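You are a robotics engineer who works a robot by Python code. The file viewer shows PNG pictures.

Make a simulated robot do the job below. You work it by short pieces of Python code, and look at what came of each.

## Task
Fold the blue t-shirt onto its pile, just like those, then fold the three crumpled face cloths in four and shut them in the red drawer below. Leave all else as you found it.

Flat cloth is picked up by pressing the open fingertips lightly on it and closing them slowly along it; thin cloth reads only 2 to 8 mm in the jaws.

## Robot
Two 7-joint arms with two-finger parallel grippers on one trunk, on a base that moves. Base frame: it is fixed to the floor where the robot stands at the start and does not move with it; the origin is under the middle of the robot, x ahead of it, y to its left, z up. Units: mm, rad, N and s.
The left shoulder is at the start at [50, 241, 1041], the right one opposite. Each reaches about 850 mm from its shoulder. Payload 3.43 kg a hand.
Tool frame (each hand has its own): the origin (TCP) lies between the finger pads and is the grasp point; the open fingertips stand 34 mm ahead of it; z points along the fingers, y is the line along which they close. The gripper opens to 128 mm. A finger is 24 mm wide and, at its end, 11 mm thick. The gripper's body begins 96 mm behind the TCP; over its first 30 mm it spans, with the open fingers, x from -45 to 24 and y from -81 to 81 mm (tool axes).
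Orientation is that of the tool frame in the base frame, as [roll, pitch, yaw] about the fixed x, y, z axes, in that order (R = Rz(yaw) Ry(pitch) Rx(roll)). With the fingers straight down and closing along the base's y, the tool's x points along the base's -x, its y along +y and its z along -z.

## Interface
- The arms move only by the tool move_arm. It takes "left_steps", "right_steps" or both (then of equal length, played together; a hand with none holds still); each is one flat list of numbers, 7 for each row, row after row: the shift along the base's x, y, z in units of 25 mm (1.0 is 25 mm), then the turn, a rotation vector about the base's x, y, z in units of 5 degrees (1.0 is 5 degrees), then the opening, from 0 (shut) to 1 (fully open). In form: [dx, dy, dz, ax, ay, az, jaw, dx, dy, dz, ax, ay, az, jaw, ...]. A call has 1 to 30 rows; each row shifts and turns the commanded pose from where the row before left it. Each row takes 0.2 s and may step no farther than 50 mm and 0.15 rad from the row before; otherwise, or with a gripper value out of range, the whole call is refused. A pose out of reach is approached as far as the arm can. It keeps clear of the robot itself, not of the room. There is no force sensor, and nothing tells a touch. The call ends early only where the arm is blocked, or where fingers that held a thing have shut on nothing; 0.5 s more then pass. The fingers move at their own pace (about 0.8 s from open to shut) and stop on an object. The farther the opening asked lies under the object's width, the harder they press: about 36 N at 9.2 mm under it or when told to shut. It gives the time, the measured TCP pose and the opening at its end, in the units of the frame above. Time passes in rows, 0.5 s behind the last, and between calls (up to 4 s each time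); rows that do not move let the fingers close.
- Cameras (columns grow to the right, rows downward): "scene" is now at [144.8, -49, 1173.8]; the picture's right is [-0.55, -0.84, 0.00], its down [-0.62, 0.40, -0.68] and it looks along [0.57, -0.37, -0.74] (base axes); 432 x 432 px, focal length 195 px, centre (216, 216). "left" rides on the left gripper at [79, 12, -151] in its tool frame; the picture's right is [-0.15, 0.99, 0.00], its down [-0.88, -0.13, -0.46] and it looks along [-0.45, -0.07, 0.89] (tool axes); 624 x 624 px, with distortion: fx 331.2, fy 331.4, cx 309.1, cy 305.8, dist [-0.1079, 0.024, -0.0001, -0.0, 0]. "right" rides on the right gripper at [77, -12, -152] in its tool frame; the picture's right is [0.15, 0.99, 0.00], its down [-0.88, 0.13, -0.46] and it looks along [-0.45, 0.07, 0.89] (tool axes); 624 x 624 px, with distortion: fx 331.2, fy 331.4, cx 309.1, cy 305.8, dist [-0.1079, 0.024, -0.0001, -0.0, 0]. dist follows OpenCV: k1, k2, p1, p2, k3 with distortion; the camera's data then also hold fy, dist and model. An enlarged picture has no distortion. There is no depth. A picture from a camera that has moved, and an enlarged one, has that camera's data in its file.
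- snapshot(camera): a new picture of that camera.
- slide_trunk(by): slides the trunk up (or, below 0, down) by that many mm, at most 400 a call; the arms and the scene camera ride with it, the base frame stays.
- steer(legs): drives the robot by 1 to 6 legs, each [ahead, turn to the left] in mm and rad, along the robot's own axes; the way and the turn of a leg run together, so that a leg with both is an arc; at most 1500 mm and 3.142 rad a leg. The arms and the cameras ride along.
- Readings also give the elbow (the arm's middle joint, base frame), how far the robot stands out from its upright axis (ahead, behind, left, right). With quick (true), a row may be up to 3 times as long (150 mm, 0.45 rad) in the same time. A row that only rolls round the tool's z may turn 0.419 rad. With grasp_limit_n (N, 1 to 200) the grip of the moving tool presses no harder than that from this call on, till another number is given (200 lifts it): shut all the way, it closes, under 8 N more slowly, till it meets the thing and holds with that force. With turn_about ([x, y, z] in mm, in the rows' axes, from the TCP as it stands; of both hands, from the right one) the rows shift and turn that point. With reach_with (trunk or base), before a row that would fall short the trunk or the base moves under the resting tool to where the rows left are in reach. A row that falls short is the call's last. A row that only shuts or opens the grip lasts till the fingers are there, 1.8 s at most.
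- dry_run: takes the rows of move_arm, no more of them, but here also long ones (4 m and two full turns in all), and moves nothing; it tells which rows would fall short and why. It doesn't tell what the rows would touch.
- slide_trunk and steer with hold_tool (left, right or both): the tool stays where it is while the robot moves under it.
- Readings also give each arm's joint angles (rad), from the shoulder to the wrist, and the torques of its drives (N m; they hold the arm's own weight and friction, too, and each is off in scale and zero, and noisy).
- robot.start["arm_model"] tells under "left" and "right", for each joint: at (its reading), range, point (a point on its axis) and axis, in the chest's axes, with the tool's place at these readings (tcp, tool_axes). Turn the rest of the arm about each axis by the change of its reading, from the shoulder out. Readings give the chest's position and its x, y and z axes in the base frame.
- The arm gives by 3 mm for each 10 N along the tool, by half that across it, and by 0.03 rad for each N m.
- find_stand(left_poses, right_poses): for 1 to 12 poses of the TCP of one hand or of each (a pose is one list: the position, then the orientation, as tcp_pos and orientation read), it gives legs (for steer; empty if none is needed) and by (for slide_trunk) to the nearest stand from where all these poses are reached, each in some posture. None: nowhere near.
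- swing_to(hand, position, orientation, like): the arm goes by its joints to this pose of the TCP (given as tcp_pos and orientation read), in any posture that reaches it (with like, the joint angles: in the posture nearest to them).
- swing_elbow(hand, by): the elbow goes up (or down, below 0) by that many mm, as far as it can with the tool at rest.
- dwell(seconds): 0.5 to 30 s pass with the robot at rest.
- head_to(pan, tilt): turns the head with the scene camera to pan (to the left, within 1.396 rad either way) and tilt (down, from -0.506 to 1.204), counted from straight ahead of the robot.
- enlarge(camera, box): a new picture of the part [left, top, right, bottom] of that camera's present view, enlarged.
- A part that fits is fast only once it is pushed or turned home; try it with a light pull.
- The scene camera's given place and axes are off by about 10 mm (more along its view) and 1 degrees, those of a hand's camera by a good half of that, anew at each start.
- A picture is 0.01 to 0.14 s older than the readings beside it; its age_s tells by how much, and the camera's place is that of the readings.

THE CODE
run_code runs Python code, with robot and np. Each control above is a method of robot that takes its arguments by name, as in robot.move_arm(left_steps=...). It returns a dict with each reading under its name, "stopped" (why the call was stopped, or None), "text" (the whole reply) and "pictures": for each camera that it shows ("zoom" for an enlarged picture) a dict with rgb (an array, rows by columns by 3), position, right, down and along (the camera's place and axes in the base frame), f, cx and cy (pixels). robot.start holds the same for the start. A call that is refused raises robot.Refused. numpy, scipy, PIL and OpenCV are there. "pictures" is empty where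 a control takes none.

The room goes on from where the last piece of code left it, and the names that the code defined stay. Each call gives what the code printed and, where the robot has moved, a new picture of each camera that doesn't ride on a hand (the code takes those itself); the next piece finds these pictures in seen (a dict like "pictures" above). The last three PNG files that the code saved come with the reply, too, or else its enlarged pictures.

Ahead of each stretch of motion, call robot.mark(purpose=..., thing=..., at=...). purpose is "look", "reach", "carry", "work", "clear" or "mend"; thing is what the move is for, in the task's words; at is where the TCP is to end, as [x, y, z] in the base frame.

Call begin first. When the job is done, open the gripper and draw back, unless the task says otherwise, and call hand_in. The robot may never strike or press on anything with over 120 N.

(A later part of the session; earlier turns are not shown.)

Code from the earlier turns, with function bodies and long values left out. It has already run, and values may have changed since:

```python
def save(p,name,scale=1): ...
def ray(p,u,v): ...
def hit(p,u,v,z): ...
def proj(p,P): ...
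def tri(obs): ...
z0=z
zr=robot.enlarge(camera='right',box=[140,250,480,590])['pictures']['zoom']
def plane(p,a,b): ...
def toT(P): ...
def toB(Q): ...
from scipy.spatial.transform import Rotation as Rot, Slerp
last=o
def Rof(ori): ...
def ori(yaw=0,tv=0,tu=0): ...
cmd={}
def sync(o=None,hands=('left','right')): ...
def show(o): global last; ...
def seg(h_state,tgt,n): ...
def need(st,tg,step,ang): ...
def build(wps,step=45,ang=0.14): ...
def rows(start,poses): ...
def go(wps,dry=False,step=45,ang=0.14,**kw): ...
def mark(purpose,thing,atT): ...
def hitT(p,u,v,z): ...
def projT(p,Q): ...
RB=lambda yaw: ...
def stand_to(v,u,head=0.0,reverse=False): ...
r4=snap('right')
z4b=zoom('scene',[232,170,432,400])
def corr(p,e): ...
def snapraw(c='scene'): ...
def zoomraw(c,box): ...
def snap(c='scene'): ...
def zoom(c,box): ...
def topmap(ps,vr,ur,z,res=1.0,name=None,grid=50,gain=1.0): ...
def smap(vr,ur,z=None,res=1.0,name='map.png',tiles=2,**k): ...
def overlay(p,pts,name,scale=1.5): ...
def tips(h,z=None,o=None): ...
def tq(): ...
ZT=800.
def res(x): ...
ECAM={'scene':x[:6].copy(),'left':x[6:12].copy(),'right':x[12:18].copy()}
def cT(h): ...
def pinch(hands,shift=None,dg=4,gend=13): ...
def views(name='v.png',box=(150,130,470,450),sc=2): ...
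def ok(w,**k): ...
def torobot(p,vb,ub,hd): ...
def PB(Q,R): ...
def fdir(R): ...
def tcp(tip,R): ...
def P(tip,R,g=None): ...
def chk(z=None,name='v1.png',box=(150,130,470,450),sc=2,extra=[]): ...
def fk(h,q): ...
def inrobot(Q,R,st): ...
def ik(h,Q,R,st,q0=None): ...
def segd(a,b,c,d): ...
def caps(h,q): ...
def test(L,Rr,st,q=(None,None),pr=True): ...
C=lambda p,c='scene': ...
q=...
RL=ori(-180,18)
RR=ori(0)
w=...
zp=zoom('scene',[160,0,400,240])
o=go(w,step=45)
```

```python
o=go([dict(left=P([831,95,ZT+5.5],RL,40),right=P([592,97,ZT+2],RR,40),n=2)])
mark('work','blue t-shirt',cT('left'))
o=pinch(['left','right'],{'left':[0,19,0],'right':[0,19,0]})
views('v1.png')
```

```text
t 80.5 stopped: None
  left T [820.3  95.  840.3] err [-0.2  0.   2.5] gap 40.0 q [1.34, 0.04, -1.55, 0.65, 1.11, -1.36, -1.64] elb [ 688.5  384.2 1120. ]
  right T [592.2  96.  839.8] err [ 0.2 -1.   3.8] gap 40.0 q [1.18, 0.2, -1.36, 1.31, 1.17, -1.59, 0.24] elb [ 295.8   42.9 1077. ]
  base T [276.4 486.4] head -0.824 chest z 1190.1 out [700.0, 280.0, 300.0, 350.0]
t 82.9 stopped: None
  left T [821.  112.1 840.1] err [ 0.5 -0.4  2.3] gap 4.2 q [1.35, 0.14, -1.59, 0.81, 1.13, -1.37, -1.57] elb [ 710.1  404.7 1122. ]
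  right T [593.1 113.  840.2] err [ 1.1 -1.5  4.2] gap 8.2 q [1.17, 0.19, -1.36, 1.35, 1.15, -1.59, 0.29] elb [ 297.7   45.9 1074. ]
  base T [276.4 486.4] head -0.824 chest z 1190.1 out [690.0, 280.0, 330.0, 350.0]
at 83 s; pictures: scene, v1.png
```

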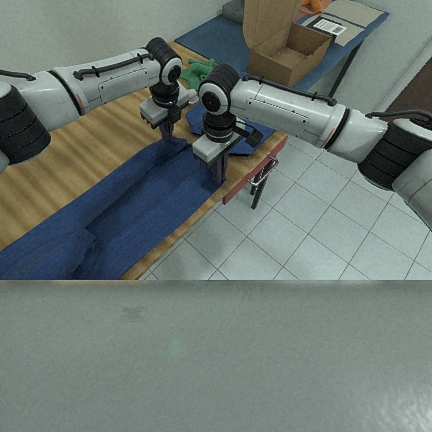

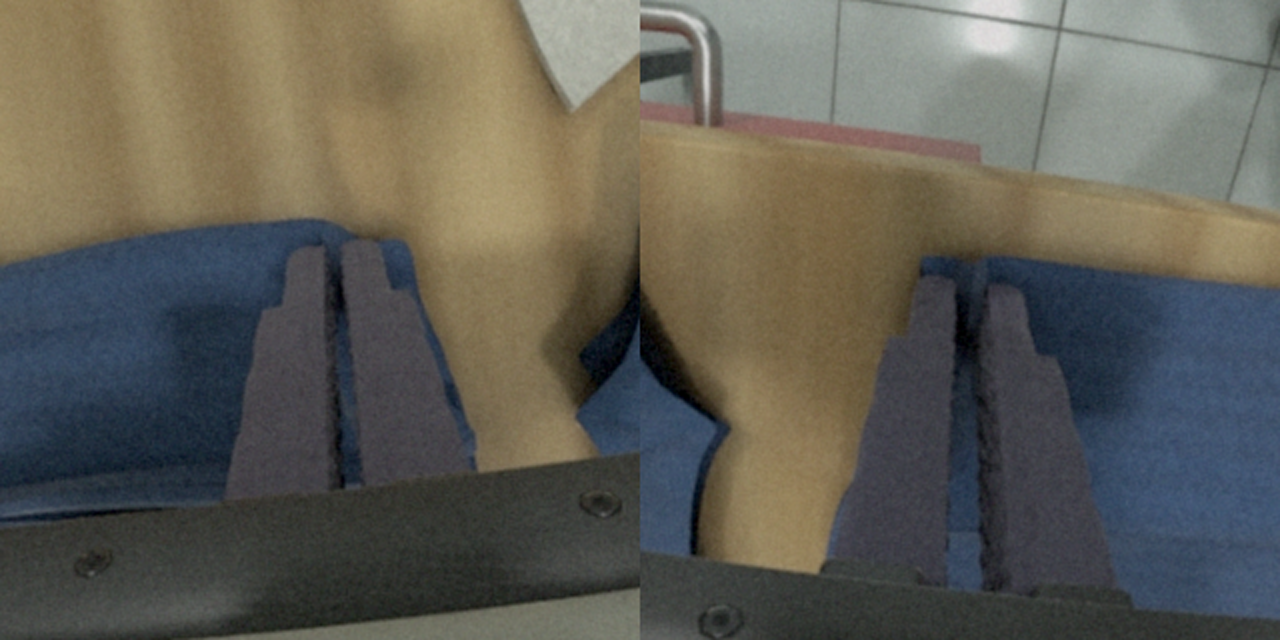

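```python
mark('work','blue t-shirt',[596,690,860])
o=go([dict(left=P([833,120,ZT+30],ori(-180,18,-2),0),right=P([592,120,ZT+28],ori(0,0,2),0)),
      dict(left=P([836,170,ZT+85],ori(-180,18,-4),0),right=P([591,170,ZT+85],ori(0,0,4),0))],step=25)
views('v1.png')
z=zoom('scene',[70,70,290,290]);save(z,'z.png',2)
```

```text
t 84.7 stopped: None
  left T [826.5 173.3 917.6] err [1.  1.  0.3] gap 4.2 q [1.44, 0.48, -1.53, 1.35, 1.14, -1.5, -1.43] elb [ 771.1  489.5 1155. ]
  right T [591.7 167.8 919.6] err [0.7 0.2 0.7] gap 8.0 q [1.24, 0.15, -1.26, 1.48, 1.28, -1.76, 0.44] elb [ 314.9   49.1 1097. ]
  base T [276.4 486.4] head -0.824 chest z 1190.1 out [640.0, 280.0, 430.0, 330.0]
at 85 s; pictures: scene, v1.png, z.png
```

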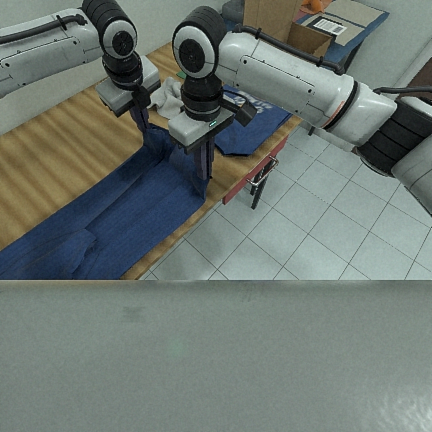

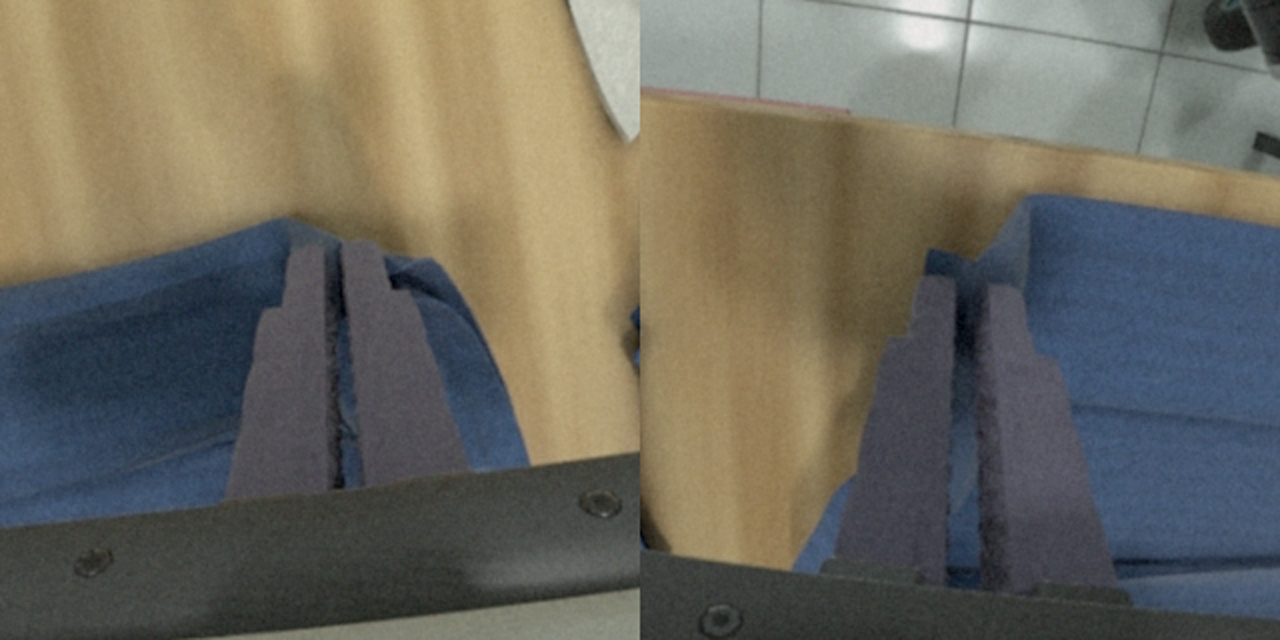

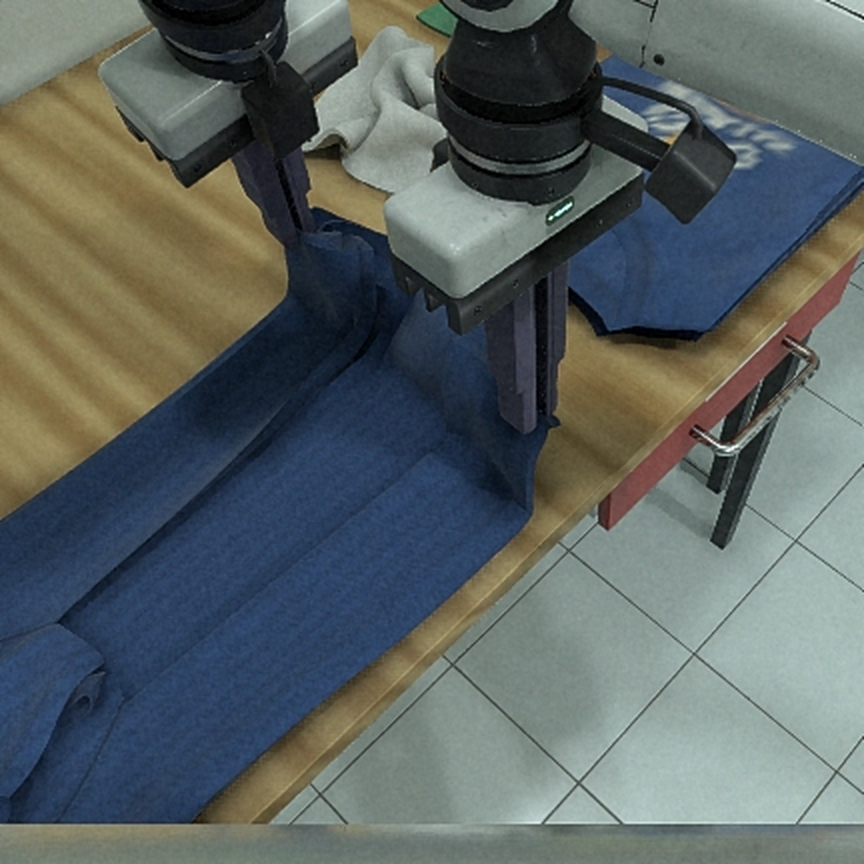

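```python
w=[dict(left=P([845,270,ZT+175],ori(-180,18,-8),0),right=P([590,270,ZT+175],ori(0,0,8),0)),
   dict(left=P([848,360,ZT+245],ori(-180,16,-13),0),right=P([590,360,ZT+245],ori(0,0,13),0)),
   dict(left=P([848,420,ZT+265],ori(-180,16,-15),0),right=P([590,420,ZT+265],ori(0,0,17),0))]
if ok(w):
    o=go(w,step=30)
    views('v1.png',box=(60,60,564,460),sc=1.4)
    z=zoom('scene',[0,0,290,290]);save(z,'z.png',2)
```

```text
9 rows every row is in reach
t 88.7 stopped: None
  left T [ 839.3  429.4 1096.4] err [ 0.6  0.7 -0.1] gap 4.1 q [1.71, 1.42, -1.28, 2.11, 1.55, -1.66, -1.63] elb [ 754.2  768.3 1206. ]
  right T [ 591.   409.7 1098.4] err [ 1.  -0.3  0.9] gap 7.8 q [1.65, -0.24, -1.21, 1.47, 1.8, -1.68, 0.95] elb [ 401.7  130.  1222. ]
  base T [276.4 486.4] head -0.824 chest z 1190.7 out [450.0, 280.0, 610.0, 300.0]
at 89 s; pictures: scene, v1.png, z.png
```

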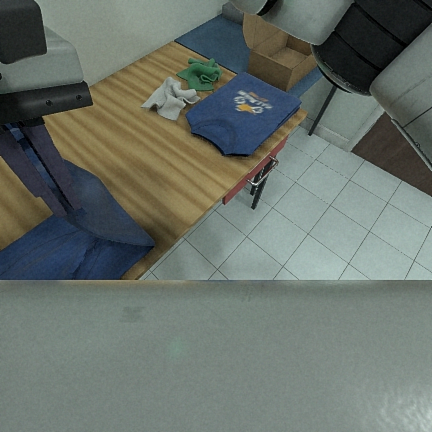

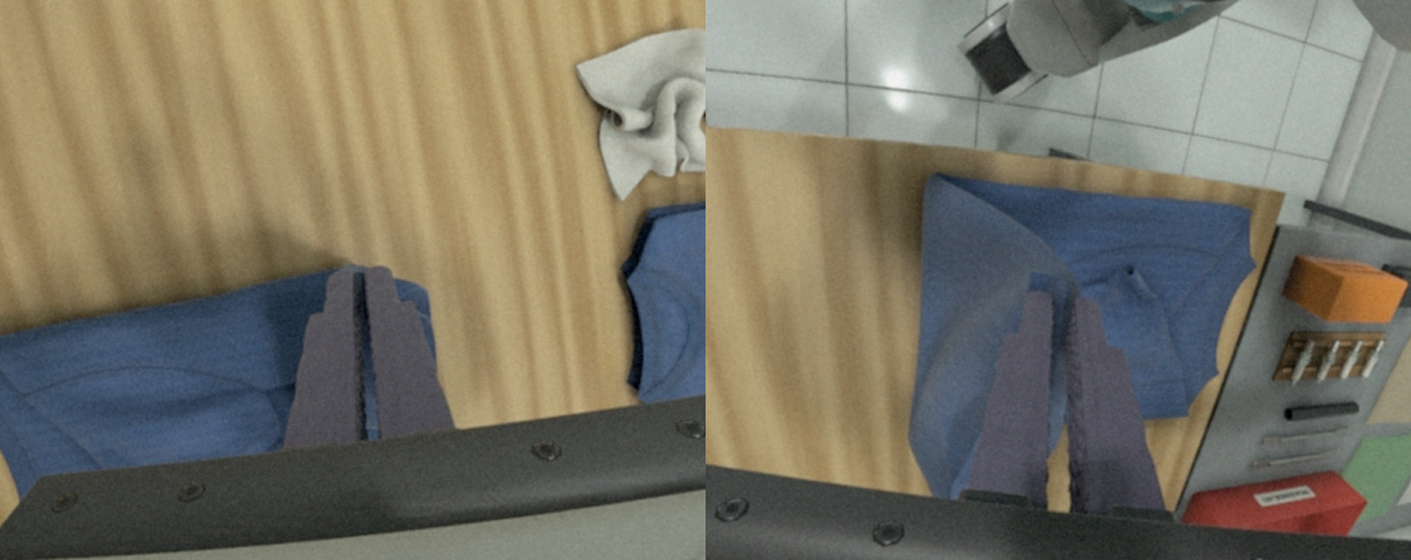

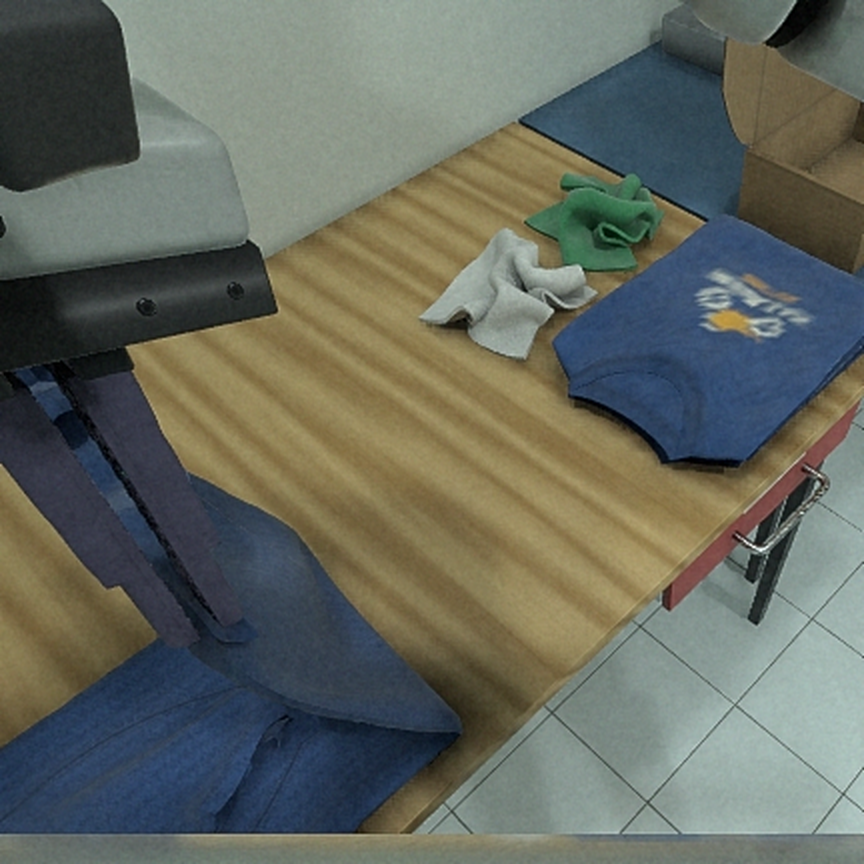

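```python
o=robot.steer(legs=[[0,0.95]],hold_tool='both'); show(o)
w=[dict(left=P([848,480,ZT+245],ori(-180,14,-16),0),right=P([590,480,ZT+245],ori(0,0,12),0)),
   dict(left=P([848,570,ZT+175],ori(-180,10,-18),0),right=P([590,570,ZT+175],ori(0,0,8),0)),
   dict(left=P([848,640,ZT+105],ori(-180,8,-18),0),right=P([590,640,ZT+105],ori(0,0,4),0)),
   dict(left=P([848,680,ZT+50],ori(-180,6,-18),0),right=P([590,680,ZT+50],ori(0,0,0),0))]
sync(o)
ok(w)
views('v1.png',box=(60,60,564,460),sc=1.4)
```

```text
t 97.5 stopped: None
  left T [ 840.6  438.9 1097.1] err [ 1.9 10.2  0.6] gap 4.1 q [1.71, -0.09, -1.34, 1.02, 1.49, -1.46, -2.14] elb [ 598.3  728.  1239. ]
  right T [ 593.   415.3 1098.9] err [3.  5.3 1.4] gap 7.8 q [1.56, 0.81, -1.01, 2.3, 1.92, -1.69, 1.69] elb [ 616.2   74.8 1199. ]
  base T [275.8 482.4] head 0.146 chest z 1191.0 out [610.0, 280.0, 300.0, 520.0]
10 rows every row is in reach
at 98 s; pictures: scene, v1.png
```

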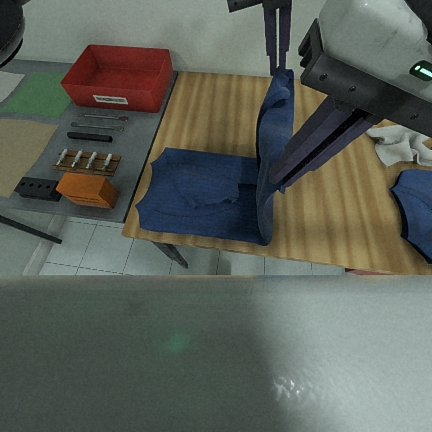

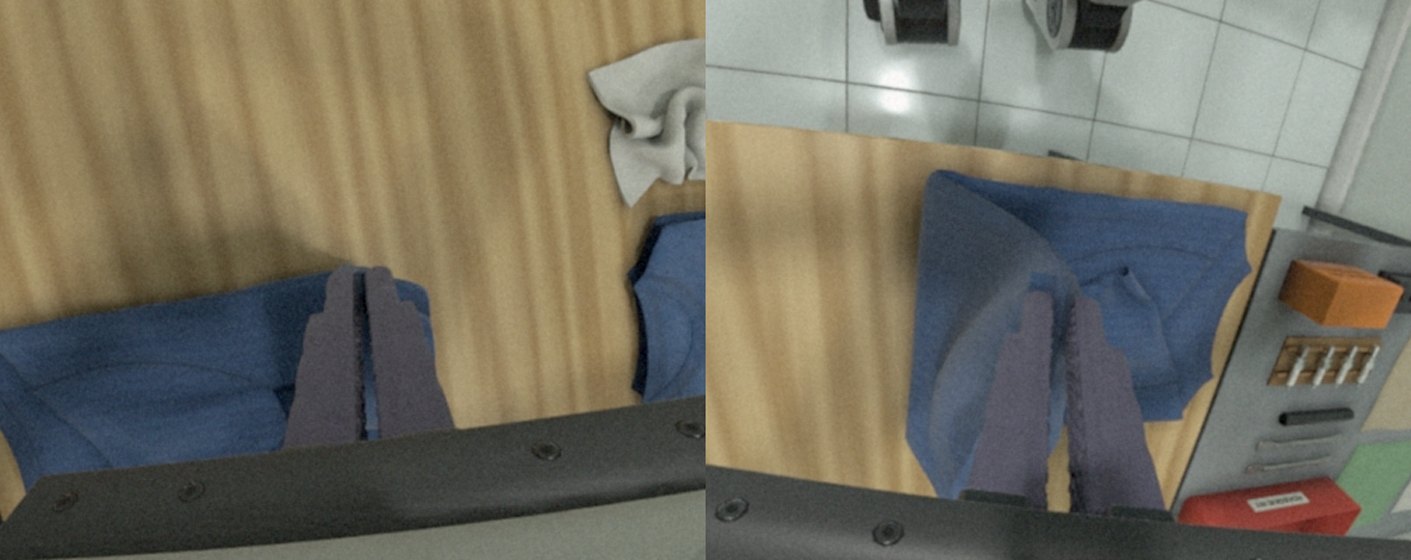

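```python
o=go(w,step=28)
views('v1.png',box=(60,60,564,460),sc=1.4)
ps=smap((540,1000),(300,820),res=0.55,gain=1.5,z=810)
```

```text
t 101.3 stopped: None
  left T [844.2 690.7 881.2] err [-0.3  0.2 -1. ] gap 4.1 q [1.3, 0.47, -1.36, 1.13, 1.55, -1.3, -2.68] elb [ 546.6  889.9 1119. ]
  right T [589.  679.9 883.8] err [-1.  -0.1 -0.2] gap 7.7 q [1.39, -0.23, -1.63, 1.42, 1.4, -1.52, 1.8] elb [ 636.5  383.2 1135.9]
  base T [275.8 482.4] head 0.146 chest z 1191.5 out [680.0, 280.0, 430.0, 300.0]
at 102 s; pictures: scene, v1.png, map.png
```

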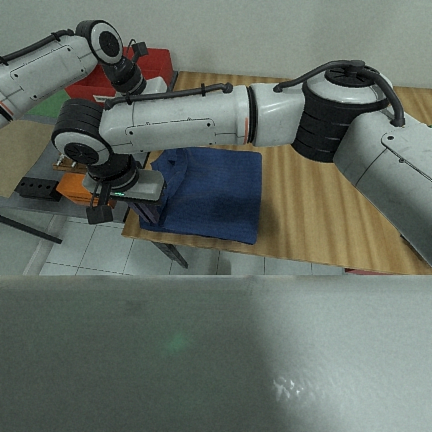

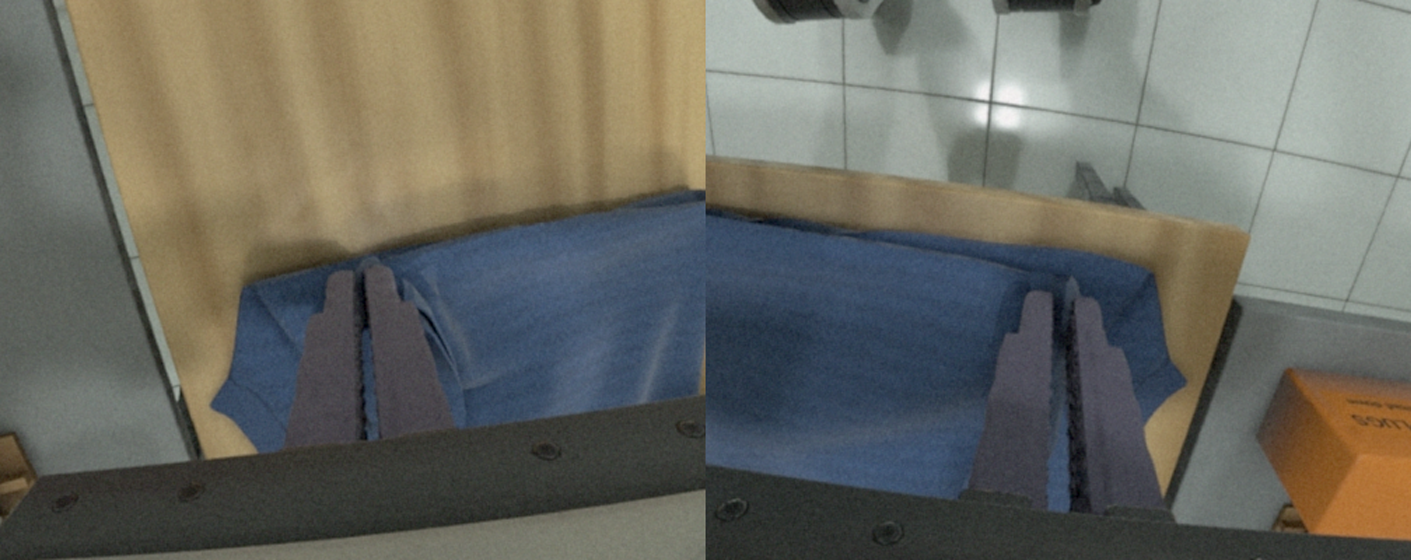

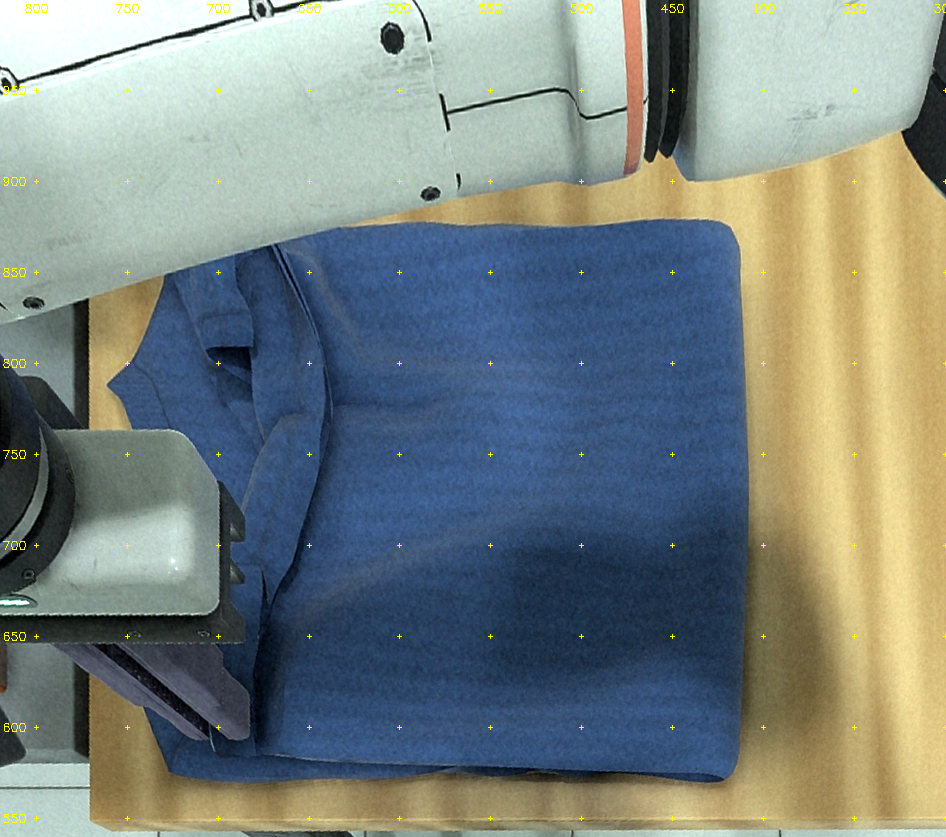

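```python
o=go([dict(left=P([845,692,ZT+22],ori(-180,4,-10),0),right=P([583,692,ZT+20],ori(0,0,0),0))],step=15)
mark('clear','blue t-shirt',[585,700,880])
o=go([dict(left=P([845,696,ZT+28],ori(-180,4,-3),45),right=P([583,698,ZT+22],ori(0,0,0),45),n=4)])
views('v1.png')
ps=smap((540,1000),(300,820),res=0.55,gain=1.5,z=815)
```

```text
t 103.2 stopped: None
  left T [842.4 697.9 855.9] err [-0.2 -0.   0.5] gap 4.3 q [1.31, 0.4, -1.43, 1.07, 1.46, -1.34, -2.64] elb [ 557.8  871.9 1118. ]
  right T [582.9 692.  854.6] err [-0.1 -0.   0.6] gap 7.7 q [1.33, -0.28, -1.67, 1.35, 1.35, -1.48, 1.78] elb [ 626.8  395.3 1120. ]
  base T [275.8 482.4] head 0.146 chest z 1191.5 out [680.0, 280.0, 410.0, 300.0]
t 104.3 stopped: None
  left T [842.9 698.6 861.9] err [0.2 0.9 0. ] gap 45.0 q [1.35, 0.35, -1.48, 1.08, 1.39, -1.4, -2.57] elb [ 567.   858.5 1127. ]
  right T [581.9 698.1 856.5] err [-1.1  0.1  0.5] gap 44.8 q [1.33, -0.3, -1.67, 1.32, 1.35, -1.49, 1.78] elb [ 624.   401.7 1121. ]
  base T [275.8 482.4] head 0.146 chest z 1191.4 out [680.0, 280.0, 400.0, 300.0]
at 105 s; pictures: scene, v1.png, map.png
```

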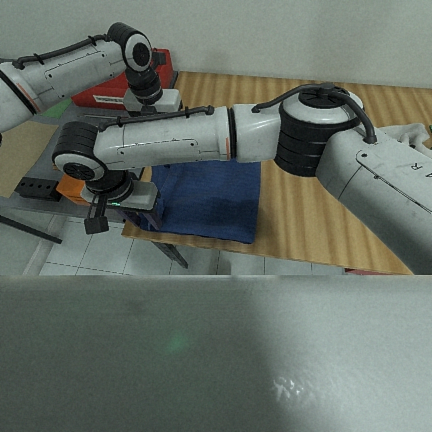

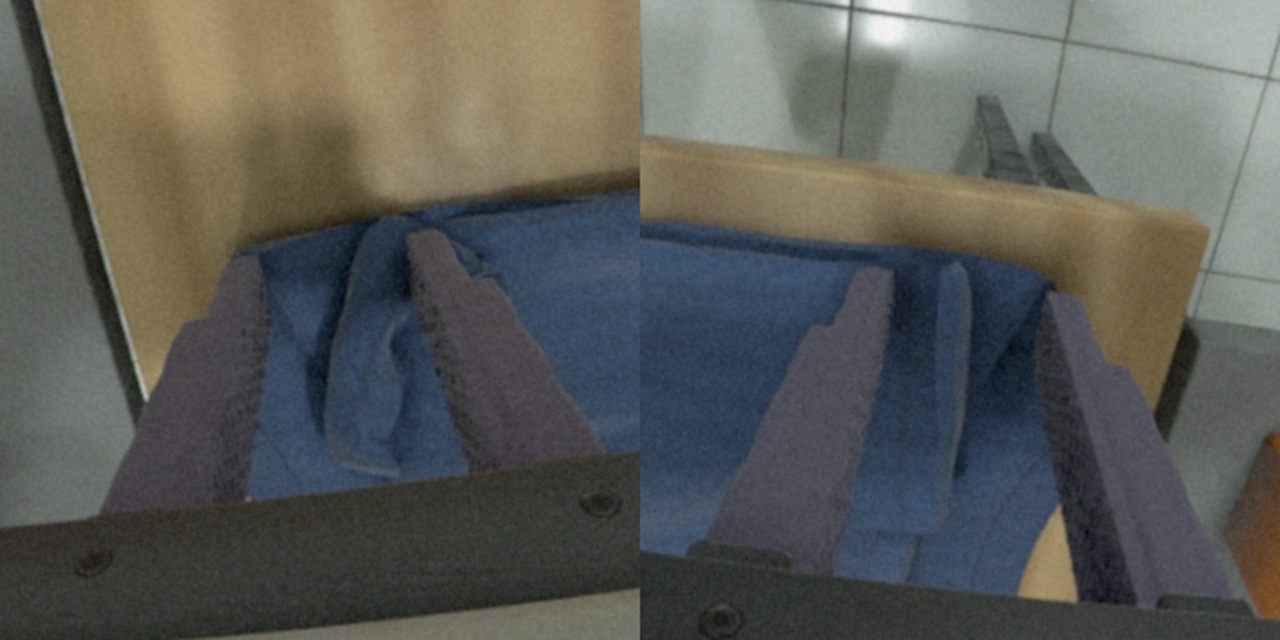

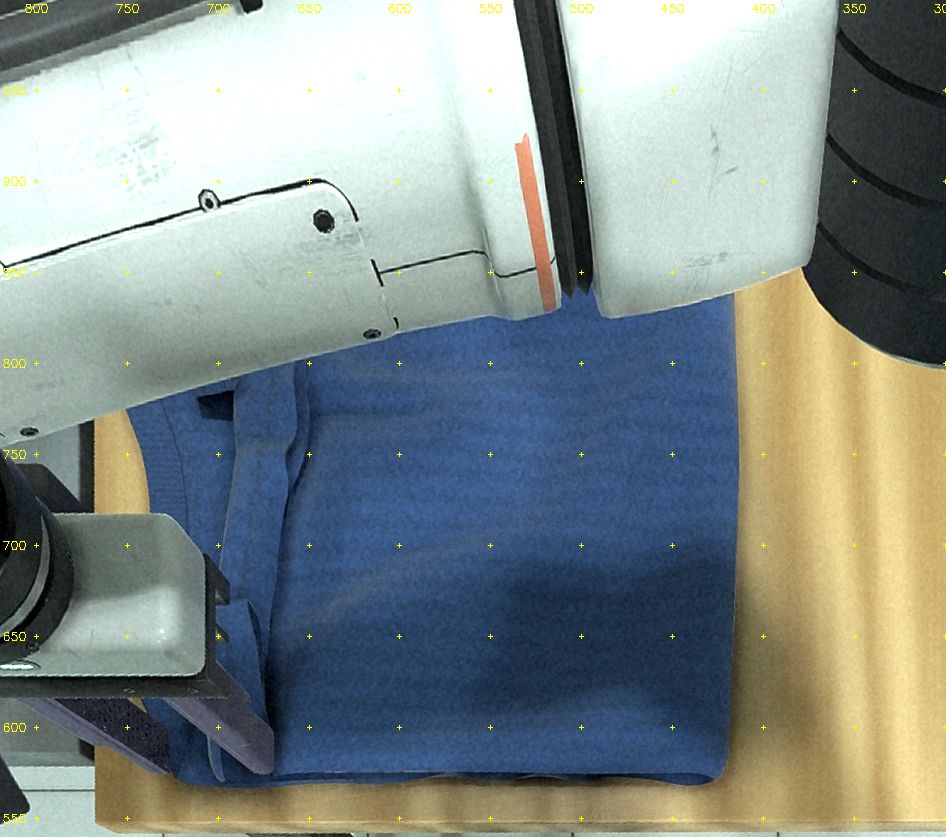

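```python
print(cT('left'),cT('right'),last['t'])
def trail(v,u,z,yaw,tv,tu,g=45):
    # pose with the -u finger's lowest tip edge at height z and its inner face at u
    R=ori(yaw,tv,tu);a=np.radians(tu)
    return P([v,u+g/2*np.cos(a),z+(g/2+11)*np.sin(a)+12*abs(np.sin(np.radians(tv)))],R,g)
mark('work','blue t-shirt',[610,760,860])
w=[dict(left=trail(815,645,ZT+36,-180,2,14),right=trail(608,660,ZT+30,0,0,18)),
   dict(left=trail(808,640,ZT+16,-180,0,16),right=trail(612,660,ZT+16,0,0,20)),
   dict(left=trail(808,705,ZT+18,-180,0,16),right=trail(612,705,ZT+18,0,0,20))]
w2=[dict(left=trail(808,738,ZT+21,-180,0,16),right=trail(612,738,ZT+21,0,0,22))]
test(w2[0]['left'],w2[0]['right'],(276,482,8.4,1191),(last['left_joint angles'],last['right_joint angles']))
if ok(w+w2):
    o=go(w,step=15)
    views('v1.png')
```

```text
[842.6 697.8 861.9] [583. 698. 856.] 104.3
(276, 482, 8.4, 1191) errL 0 errR 0 clear 33 [ 1.3  0.4 -1.5  1.2  1.1 -1.7 -2.5] [ 1.3 -0.2 -1.7  1.4  1.3 -1.1  1.8]
7 rows every row is in reach
t 107.2 stopped: None
  left T [808.1 717.6 859.1] err [ 0.1  0.4 -0.8] gap 45.0 q [1.41, 0.28, -1.65, 1.16, 1.27, -1.58, -2.38] elb [ 577.7  839.2 1140. ]
  right T [611.2 715.1 862.2] err [-0.8  0.6  0.8] gap 44.8 q [1.27, -0.07, -1.61, 1.52, 1.21, -1.19, 1.76] elb [ 645.4  335.7 1100. ]
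  base T [275.8 482.4] head 0.146 chest z 1190.9 out [650.0, 280.0, 370.0, 300.0]
at 107 s; pictures: scene, v1.png
```

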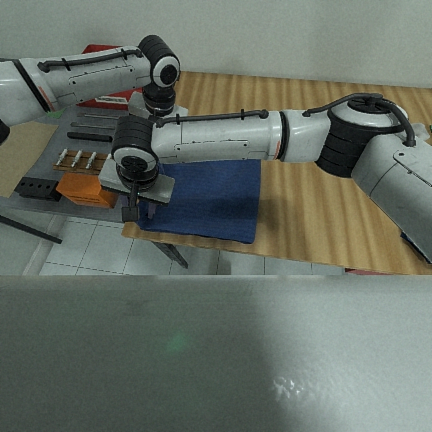

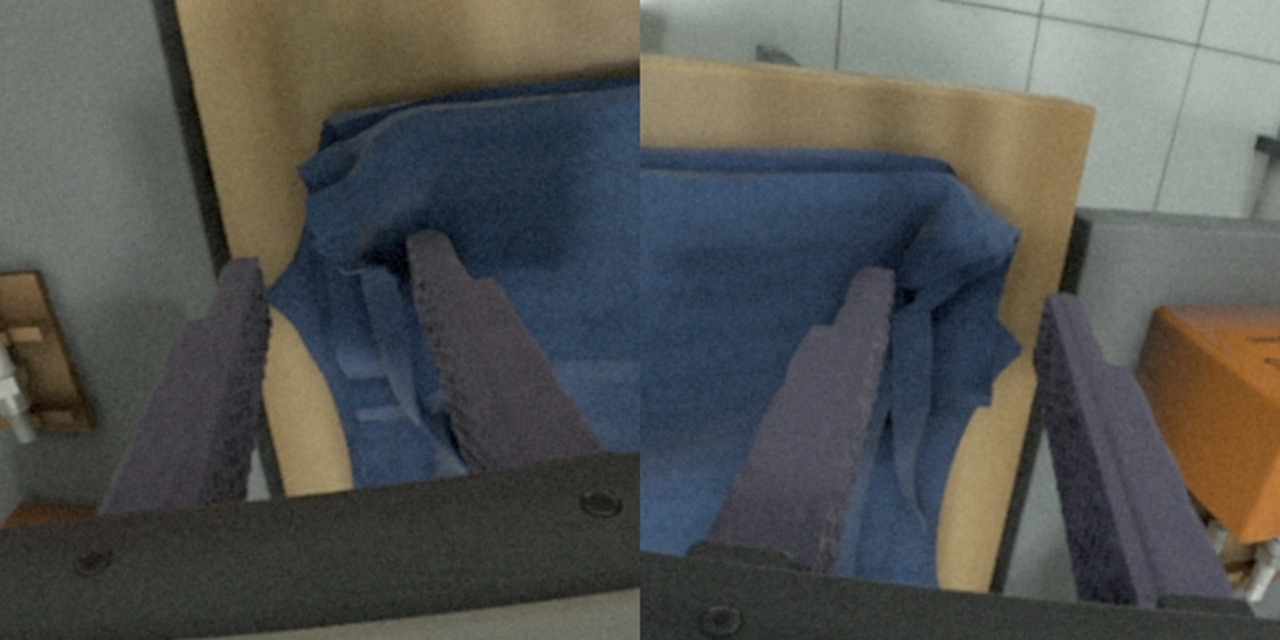

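```python
w=w2+[dict(left=trail(815,745,ZT+50,-180,0,14),right=trail(612,742,ZT+50,0,0,22))]
w3=[dict(left=P([840,790,ZT+130],ori(-160,5,0),50),right=P([610,560,ZT+130],ori(10,0,5),50)),
    dict(left=P([840,790,ZT+130],ori(-160,5,0),50),right=P([620,300,ZT+130],ori(30,0,0),50))]
if ok(w+w3):
    o=go(w,step=15)
    mark('clear','blue t-shirt',[620,300,960])
    o=go(w3,step=45)
    ps=smap((540,1000),(300,820),res=0.55,gain=1.5,z=812)
    views('v1.png',box=(0,0,624,460),sc=1.2)
```

```text
13 rows every row is in reach
t 109.5 stopped: None
  left T [815.5 759.3 890.9] err [ 0.5  0.7 -0.2] gap 45.0 q [1.45, 0.38, -1.61, 1.17, 1.31, -1.61, -2.48] elb [ 567.4  867.4 1156. ]
  right T [611.2 750.5 894.3] err [-0.8  0.4  0.2] gap 44.8 q [1.31, -0.16, -1.56, 1.43, 1.25, -1.21, 1.74] elb [ 640.   362.9 1114. ]
  base T [275.8 482.4] head 0.146 chest z 1191.7 out [670.0, 280.0, 400.0, 300.0]
t 112.1 stopped: None
  left T [837.3 790.6 963.6] err [ 0.3  0.6 -0.3] gap 50.0 q [1.53, 0.55, -1.47, 1.18, 1.47, -1.56, -2.31] elb [ 542.3  912.1 1182. ]
  right T [619.6 299.9 964.8] err [-0.4 -0.1  0.8] gap 49.7 q [1.5, 1.12, -1.45, 2.38, 1.59, -1.63, 0.88] elb [ 551.1    6.8 1182. ]
  base T [275.8 482.4] head 0.146 chest z 1191.2 out [680.0, 280.0, 450.0, 570.0]
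at 112 s; pictures: scene, map.png, v1.png
```

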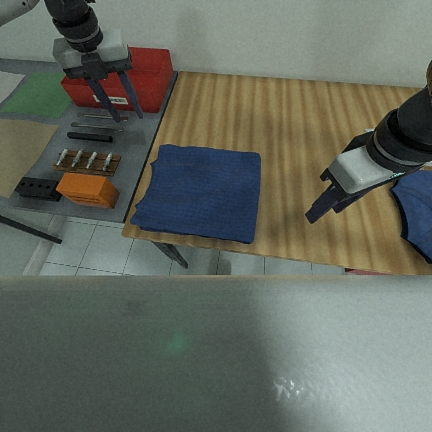

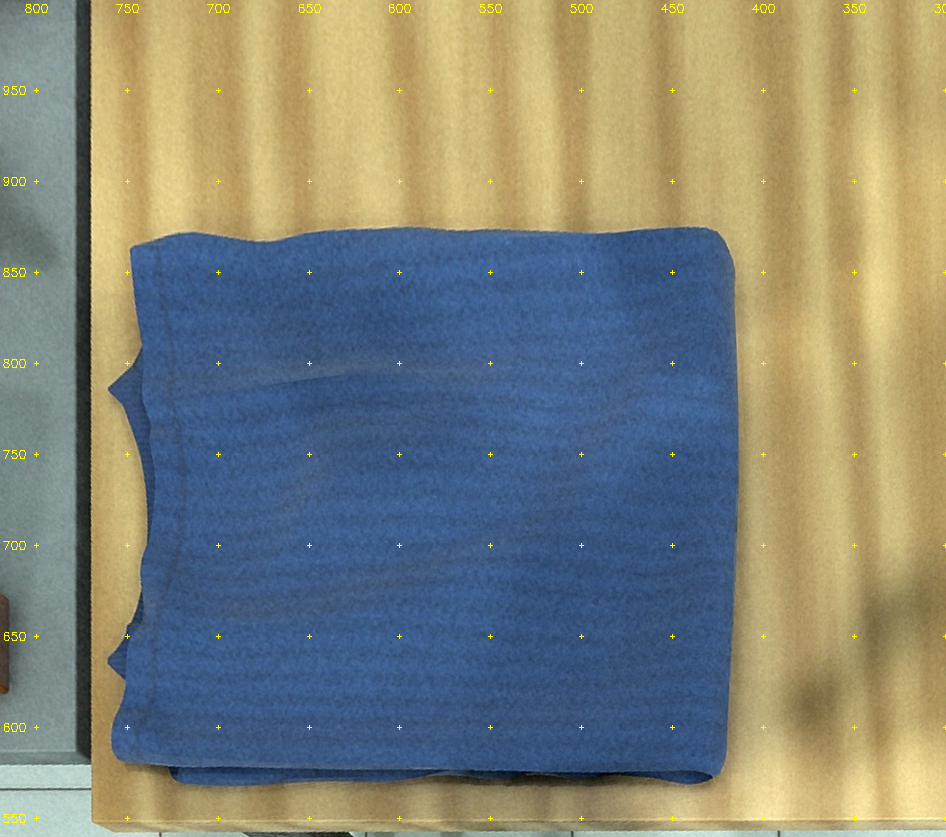

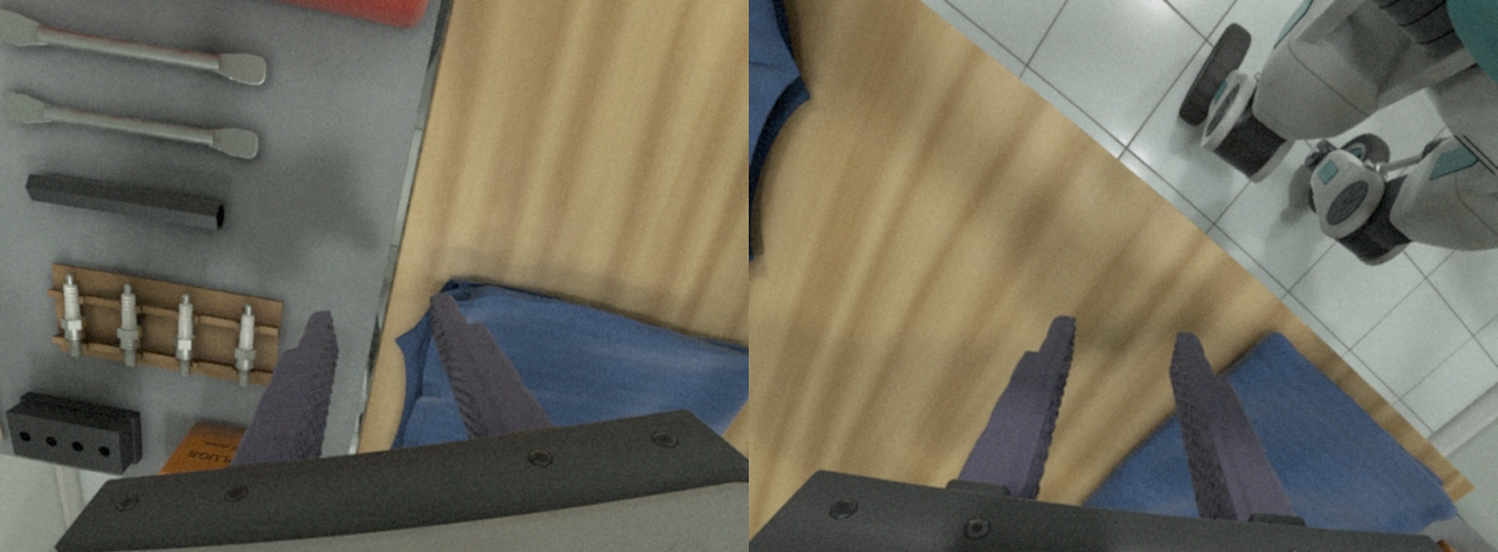

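```python
dL=np.array([95.,65]);dR=np.array([-88.,-85])
def tw(c,a,z=(ZT+8,ZT+8)):
    M=Rot.from_euler('z',a,degrees=True).as_matrix()[:2,:2]
    return dict(left=P(np.r_[np.array(c)+M@dL,z[0]],ori(-180+a),50),right=P(np.r_[np.array(c)+M@dR,z[1]],ori(a),50))
path=[((735,572),10),((755,555),22),((770,535),38),((768,515),55),((750,498),72),((715,485),90),((648,485),90)]
mark('reach','blue t-shirt',[813,650,842])
w=[tw((718,585),0,(ZT+45,ZT+45)),dict(tw((718,585),0,(ZT+20,ZT+20))),dict(tw((718,585),0),n=2)]
if ok(w+[tw(c,a) for c,a in path]):
    o=go(w,step=40)
    views('v1.png')
```

```text
25 rows every row is in reach
t 114.1 stopped: None
  left T [812.8 650.4 844.1] err [-0.2  0.4  2.1] gap 50.0 q [1.34, 0.26, -1.54, 1.11, 1.38, -1.44, -2.42] elb [ 575.9  830.7 1121. ]
  right T [630.  500.4 844.1] err [0.  0.4 2.1] gap 49.8 q [1.29, 0.37, -1.65, 1.92, 1.27, -1.49, 1.72] elb [ 655.4  201.4 1109. ]
  base T [275.8 482.4] head 0.146 chest z 1191.4 out [650.0, 280.0, 360.0, 390.0]
at 114 s; pictures: scene, v1.png
```

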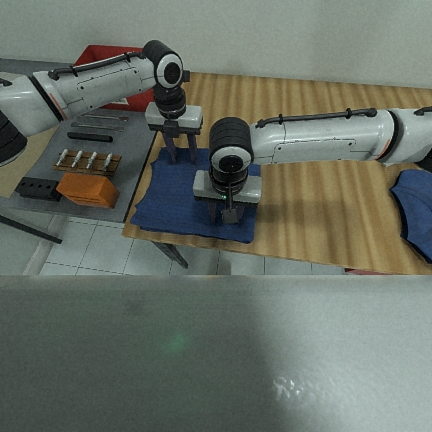

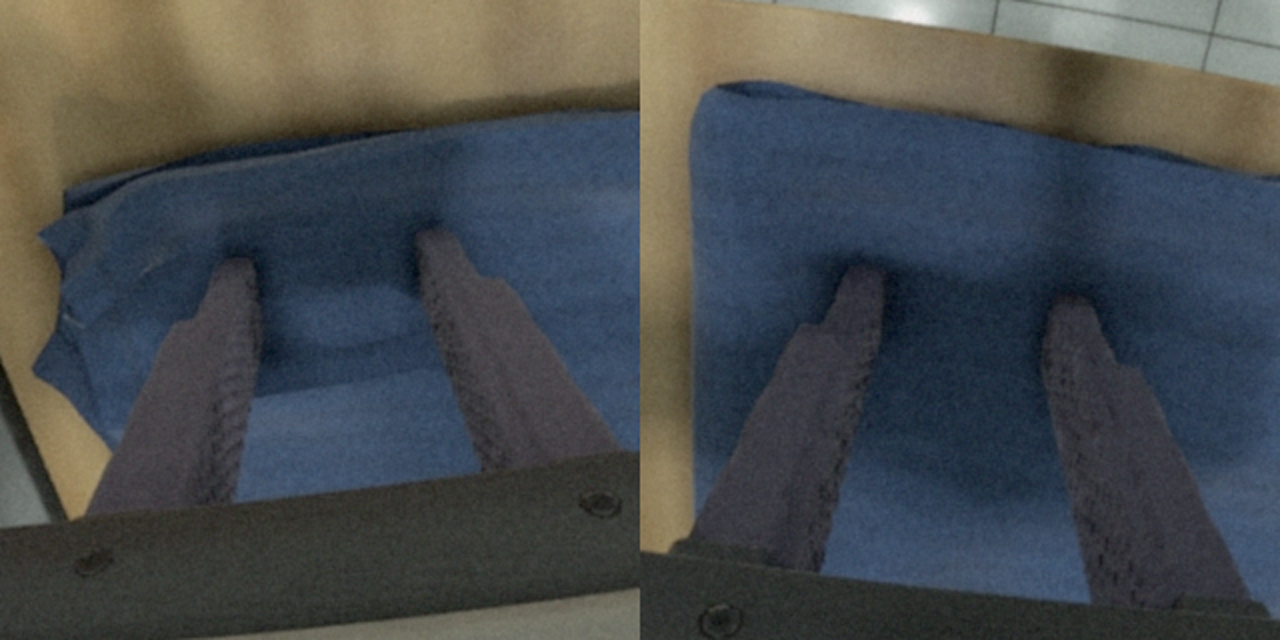

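```python
mark('work','blue t-shirt',[583,580,842])
o=go([tw(c,a) for c,a in path[:6]],step=22,ang=0.1)
ps=smap((500,1000),(240,760),res=0.55,gain=1.5,z=812)
views('v1.png',box=(0,0,624,460),sc=1.2)
```

```text
t 118.2 stopped: None
  left T [650.7 581.  843.6] err [0.7 1.  1.6] gap 50.0 q [1.2, 0.38, -1.52, 1.83, 1.22, -1.57, -0.28] elb [ 549.9  865.1 1087. ]
  right T [801.6 396.5 844.3] err [ 1.6 -0.5  2.3] gap 49.6 q [1.41, 0.55, -1.68, 1.48, 1.45, -1.36, -0.48] elb [ 649.2  146.1 1145. ]
  base T [275.8 482.4] head 0.146 chest z 1191.7 out [580.0, 280.0, 390.0, 450.0]
at 118 s; pictures: scene, map.png, v1.png
```

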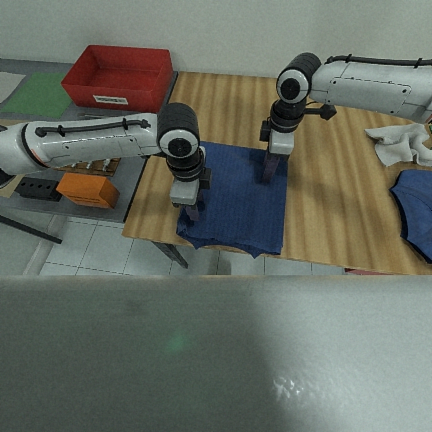

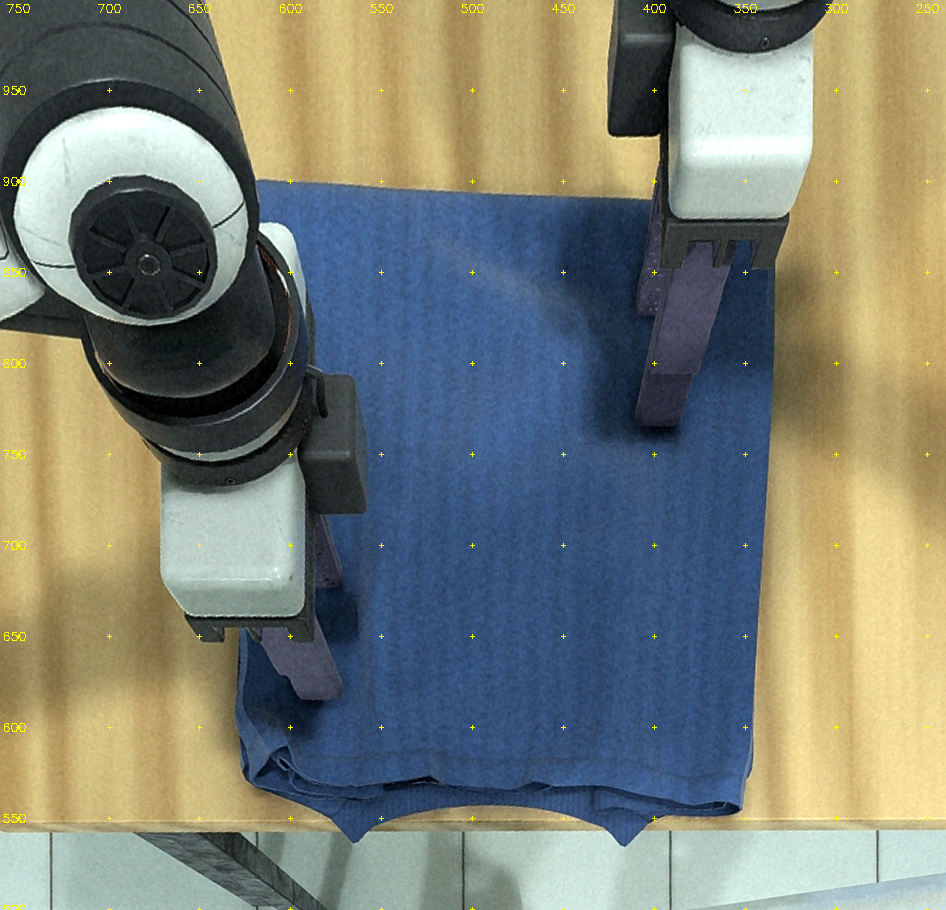

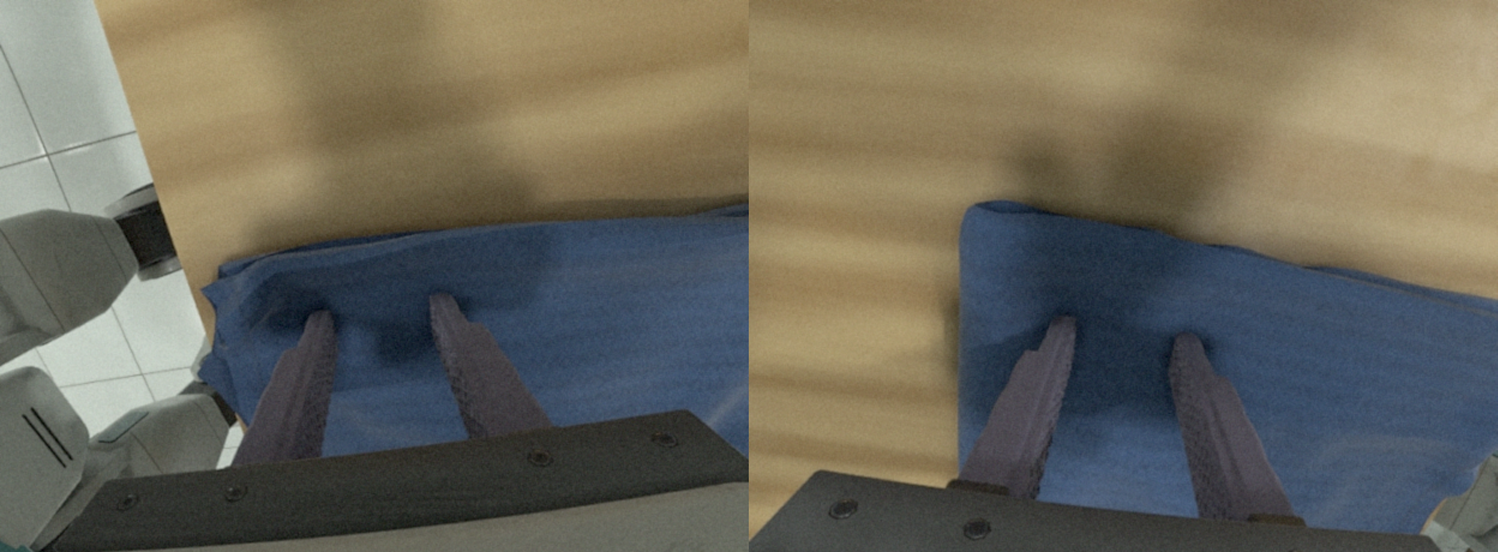

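```python
o=go([tw((652,485),91.5)],step=18)
mark('reach','blue t-shirt',[480,605,820])
o=go([tw((652,485),91.5,(ZT+30,ZT+30)),
      dict(left=P([620,625,ZT+100],ori(-90,20),70),right=P([660,345,ZT+100],ori(90,20),70))],step=35)
o=robot.steer(legs=[[-215,-0.146]]); sync(o); show(o)
ps=smap((440,900),(240,760),res=0.55,gain=1.5,z=805)
views('v1.png',box=(0,0,624,460),sc=1.2)
```

```text
t 119.6 stopped: None
  left T [585.1 578.1 843.5] err [ 0.6 -0.2  1.5] gap 50.0 q [1.16, 0.42, -1.55, 2.06, 1.16, -1.61, -0.07] elb [ 538.7  875.5 1075. ]
  right T [741.6 399.6 844.6] err [2.3 0.4 2.6] gap 49.7 q [1.39, 0.63, -1.7, 1.75, 1.38, -1.37, -0.3] elb [ 639.6  123.3 1143. ]
  base T [275.8 482.4] head 0.146 chest z 1191.7 out [520.0, 280.0, 400.0, 470.0]
t 121.1 stopped: None
  left T [607.9 625.9 932.7] err [-0.4  0.9  0.8] gap 70.0 q [1.32, 0.6, -1.49, 2.4, 1.03, -1.69, 0.02] elb [ 524.6  925.  1126. ]
  right T [648.2 345.  932.6] err [-0.2  0.   0.7] gap 69.7 q [1.55, 0.93, -1.72, 2.51, 1.08, -1.54, 0.18] elb [ 593.7   46.3 1183. ]
  base T [275.8 482.4] head 0.146 chest z 1190.5 out [400.0, 280.0, 460.0, 540.0]
t 123.0 stopped: None
  left T [408.5 560.5 932.6] err [0. 0. 0.] gap 70.0 q [1.32, 0.6, -1.49, 2.39, 1.03, -1.69, 0.02] elb [ 370.5  868.  1126. ]
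  right T [408.1 276.6 932.3] err [0. 0. 0.] gap 69.7 q [1.55, 0.93, -1.72, 2.5, 1.08, -1.54, 0.17] elb [ 310.3   -9.7 1183. ]
  base T [ 63.  470.6] head -0.005 chest z 1190.5 out [400.0, 280.0, 460.0, 540.0]
at 123 s; pictures: scene, map.png, v1.png
```

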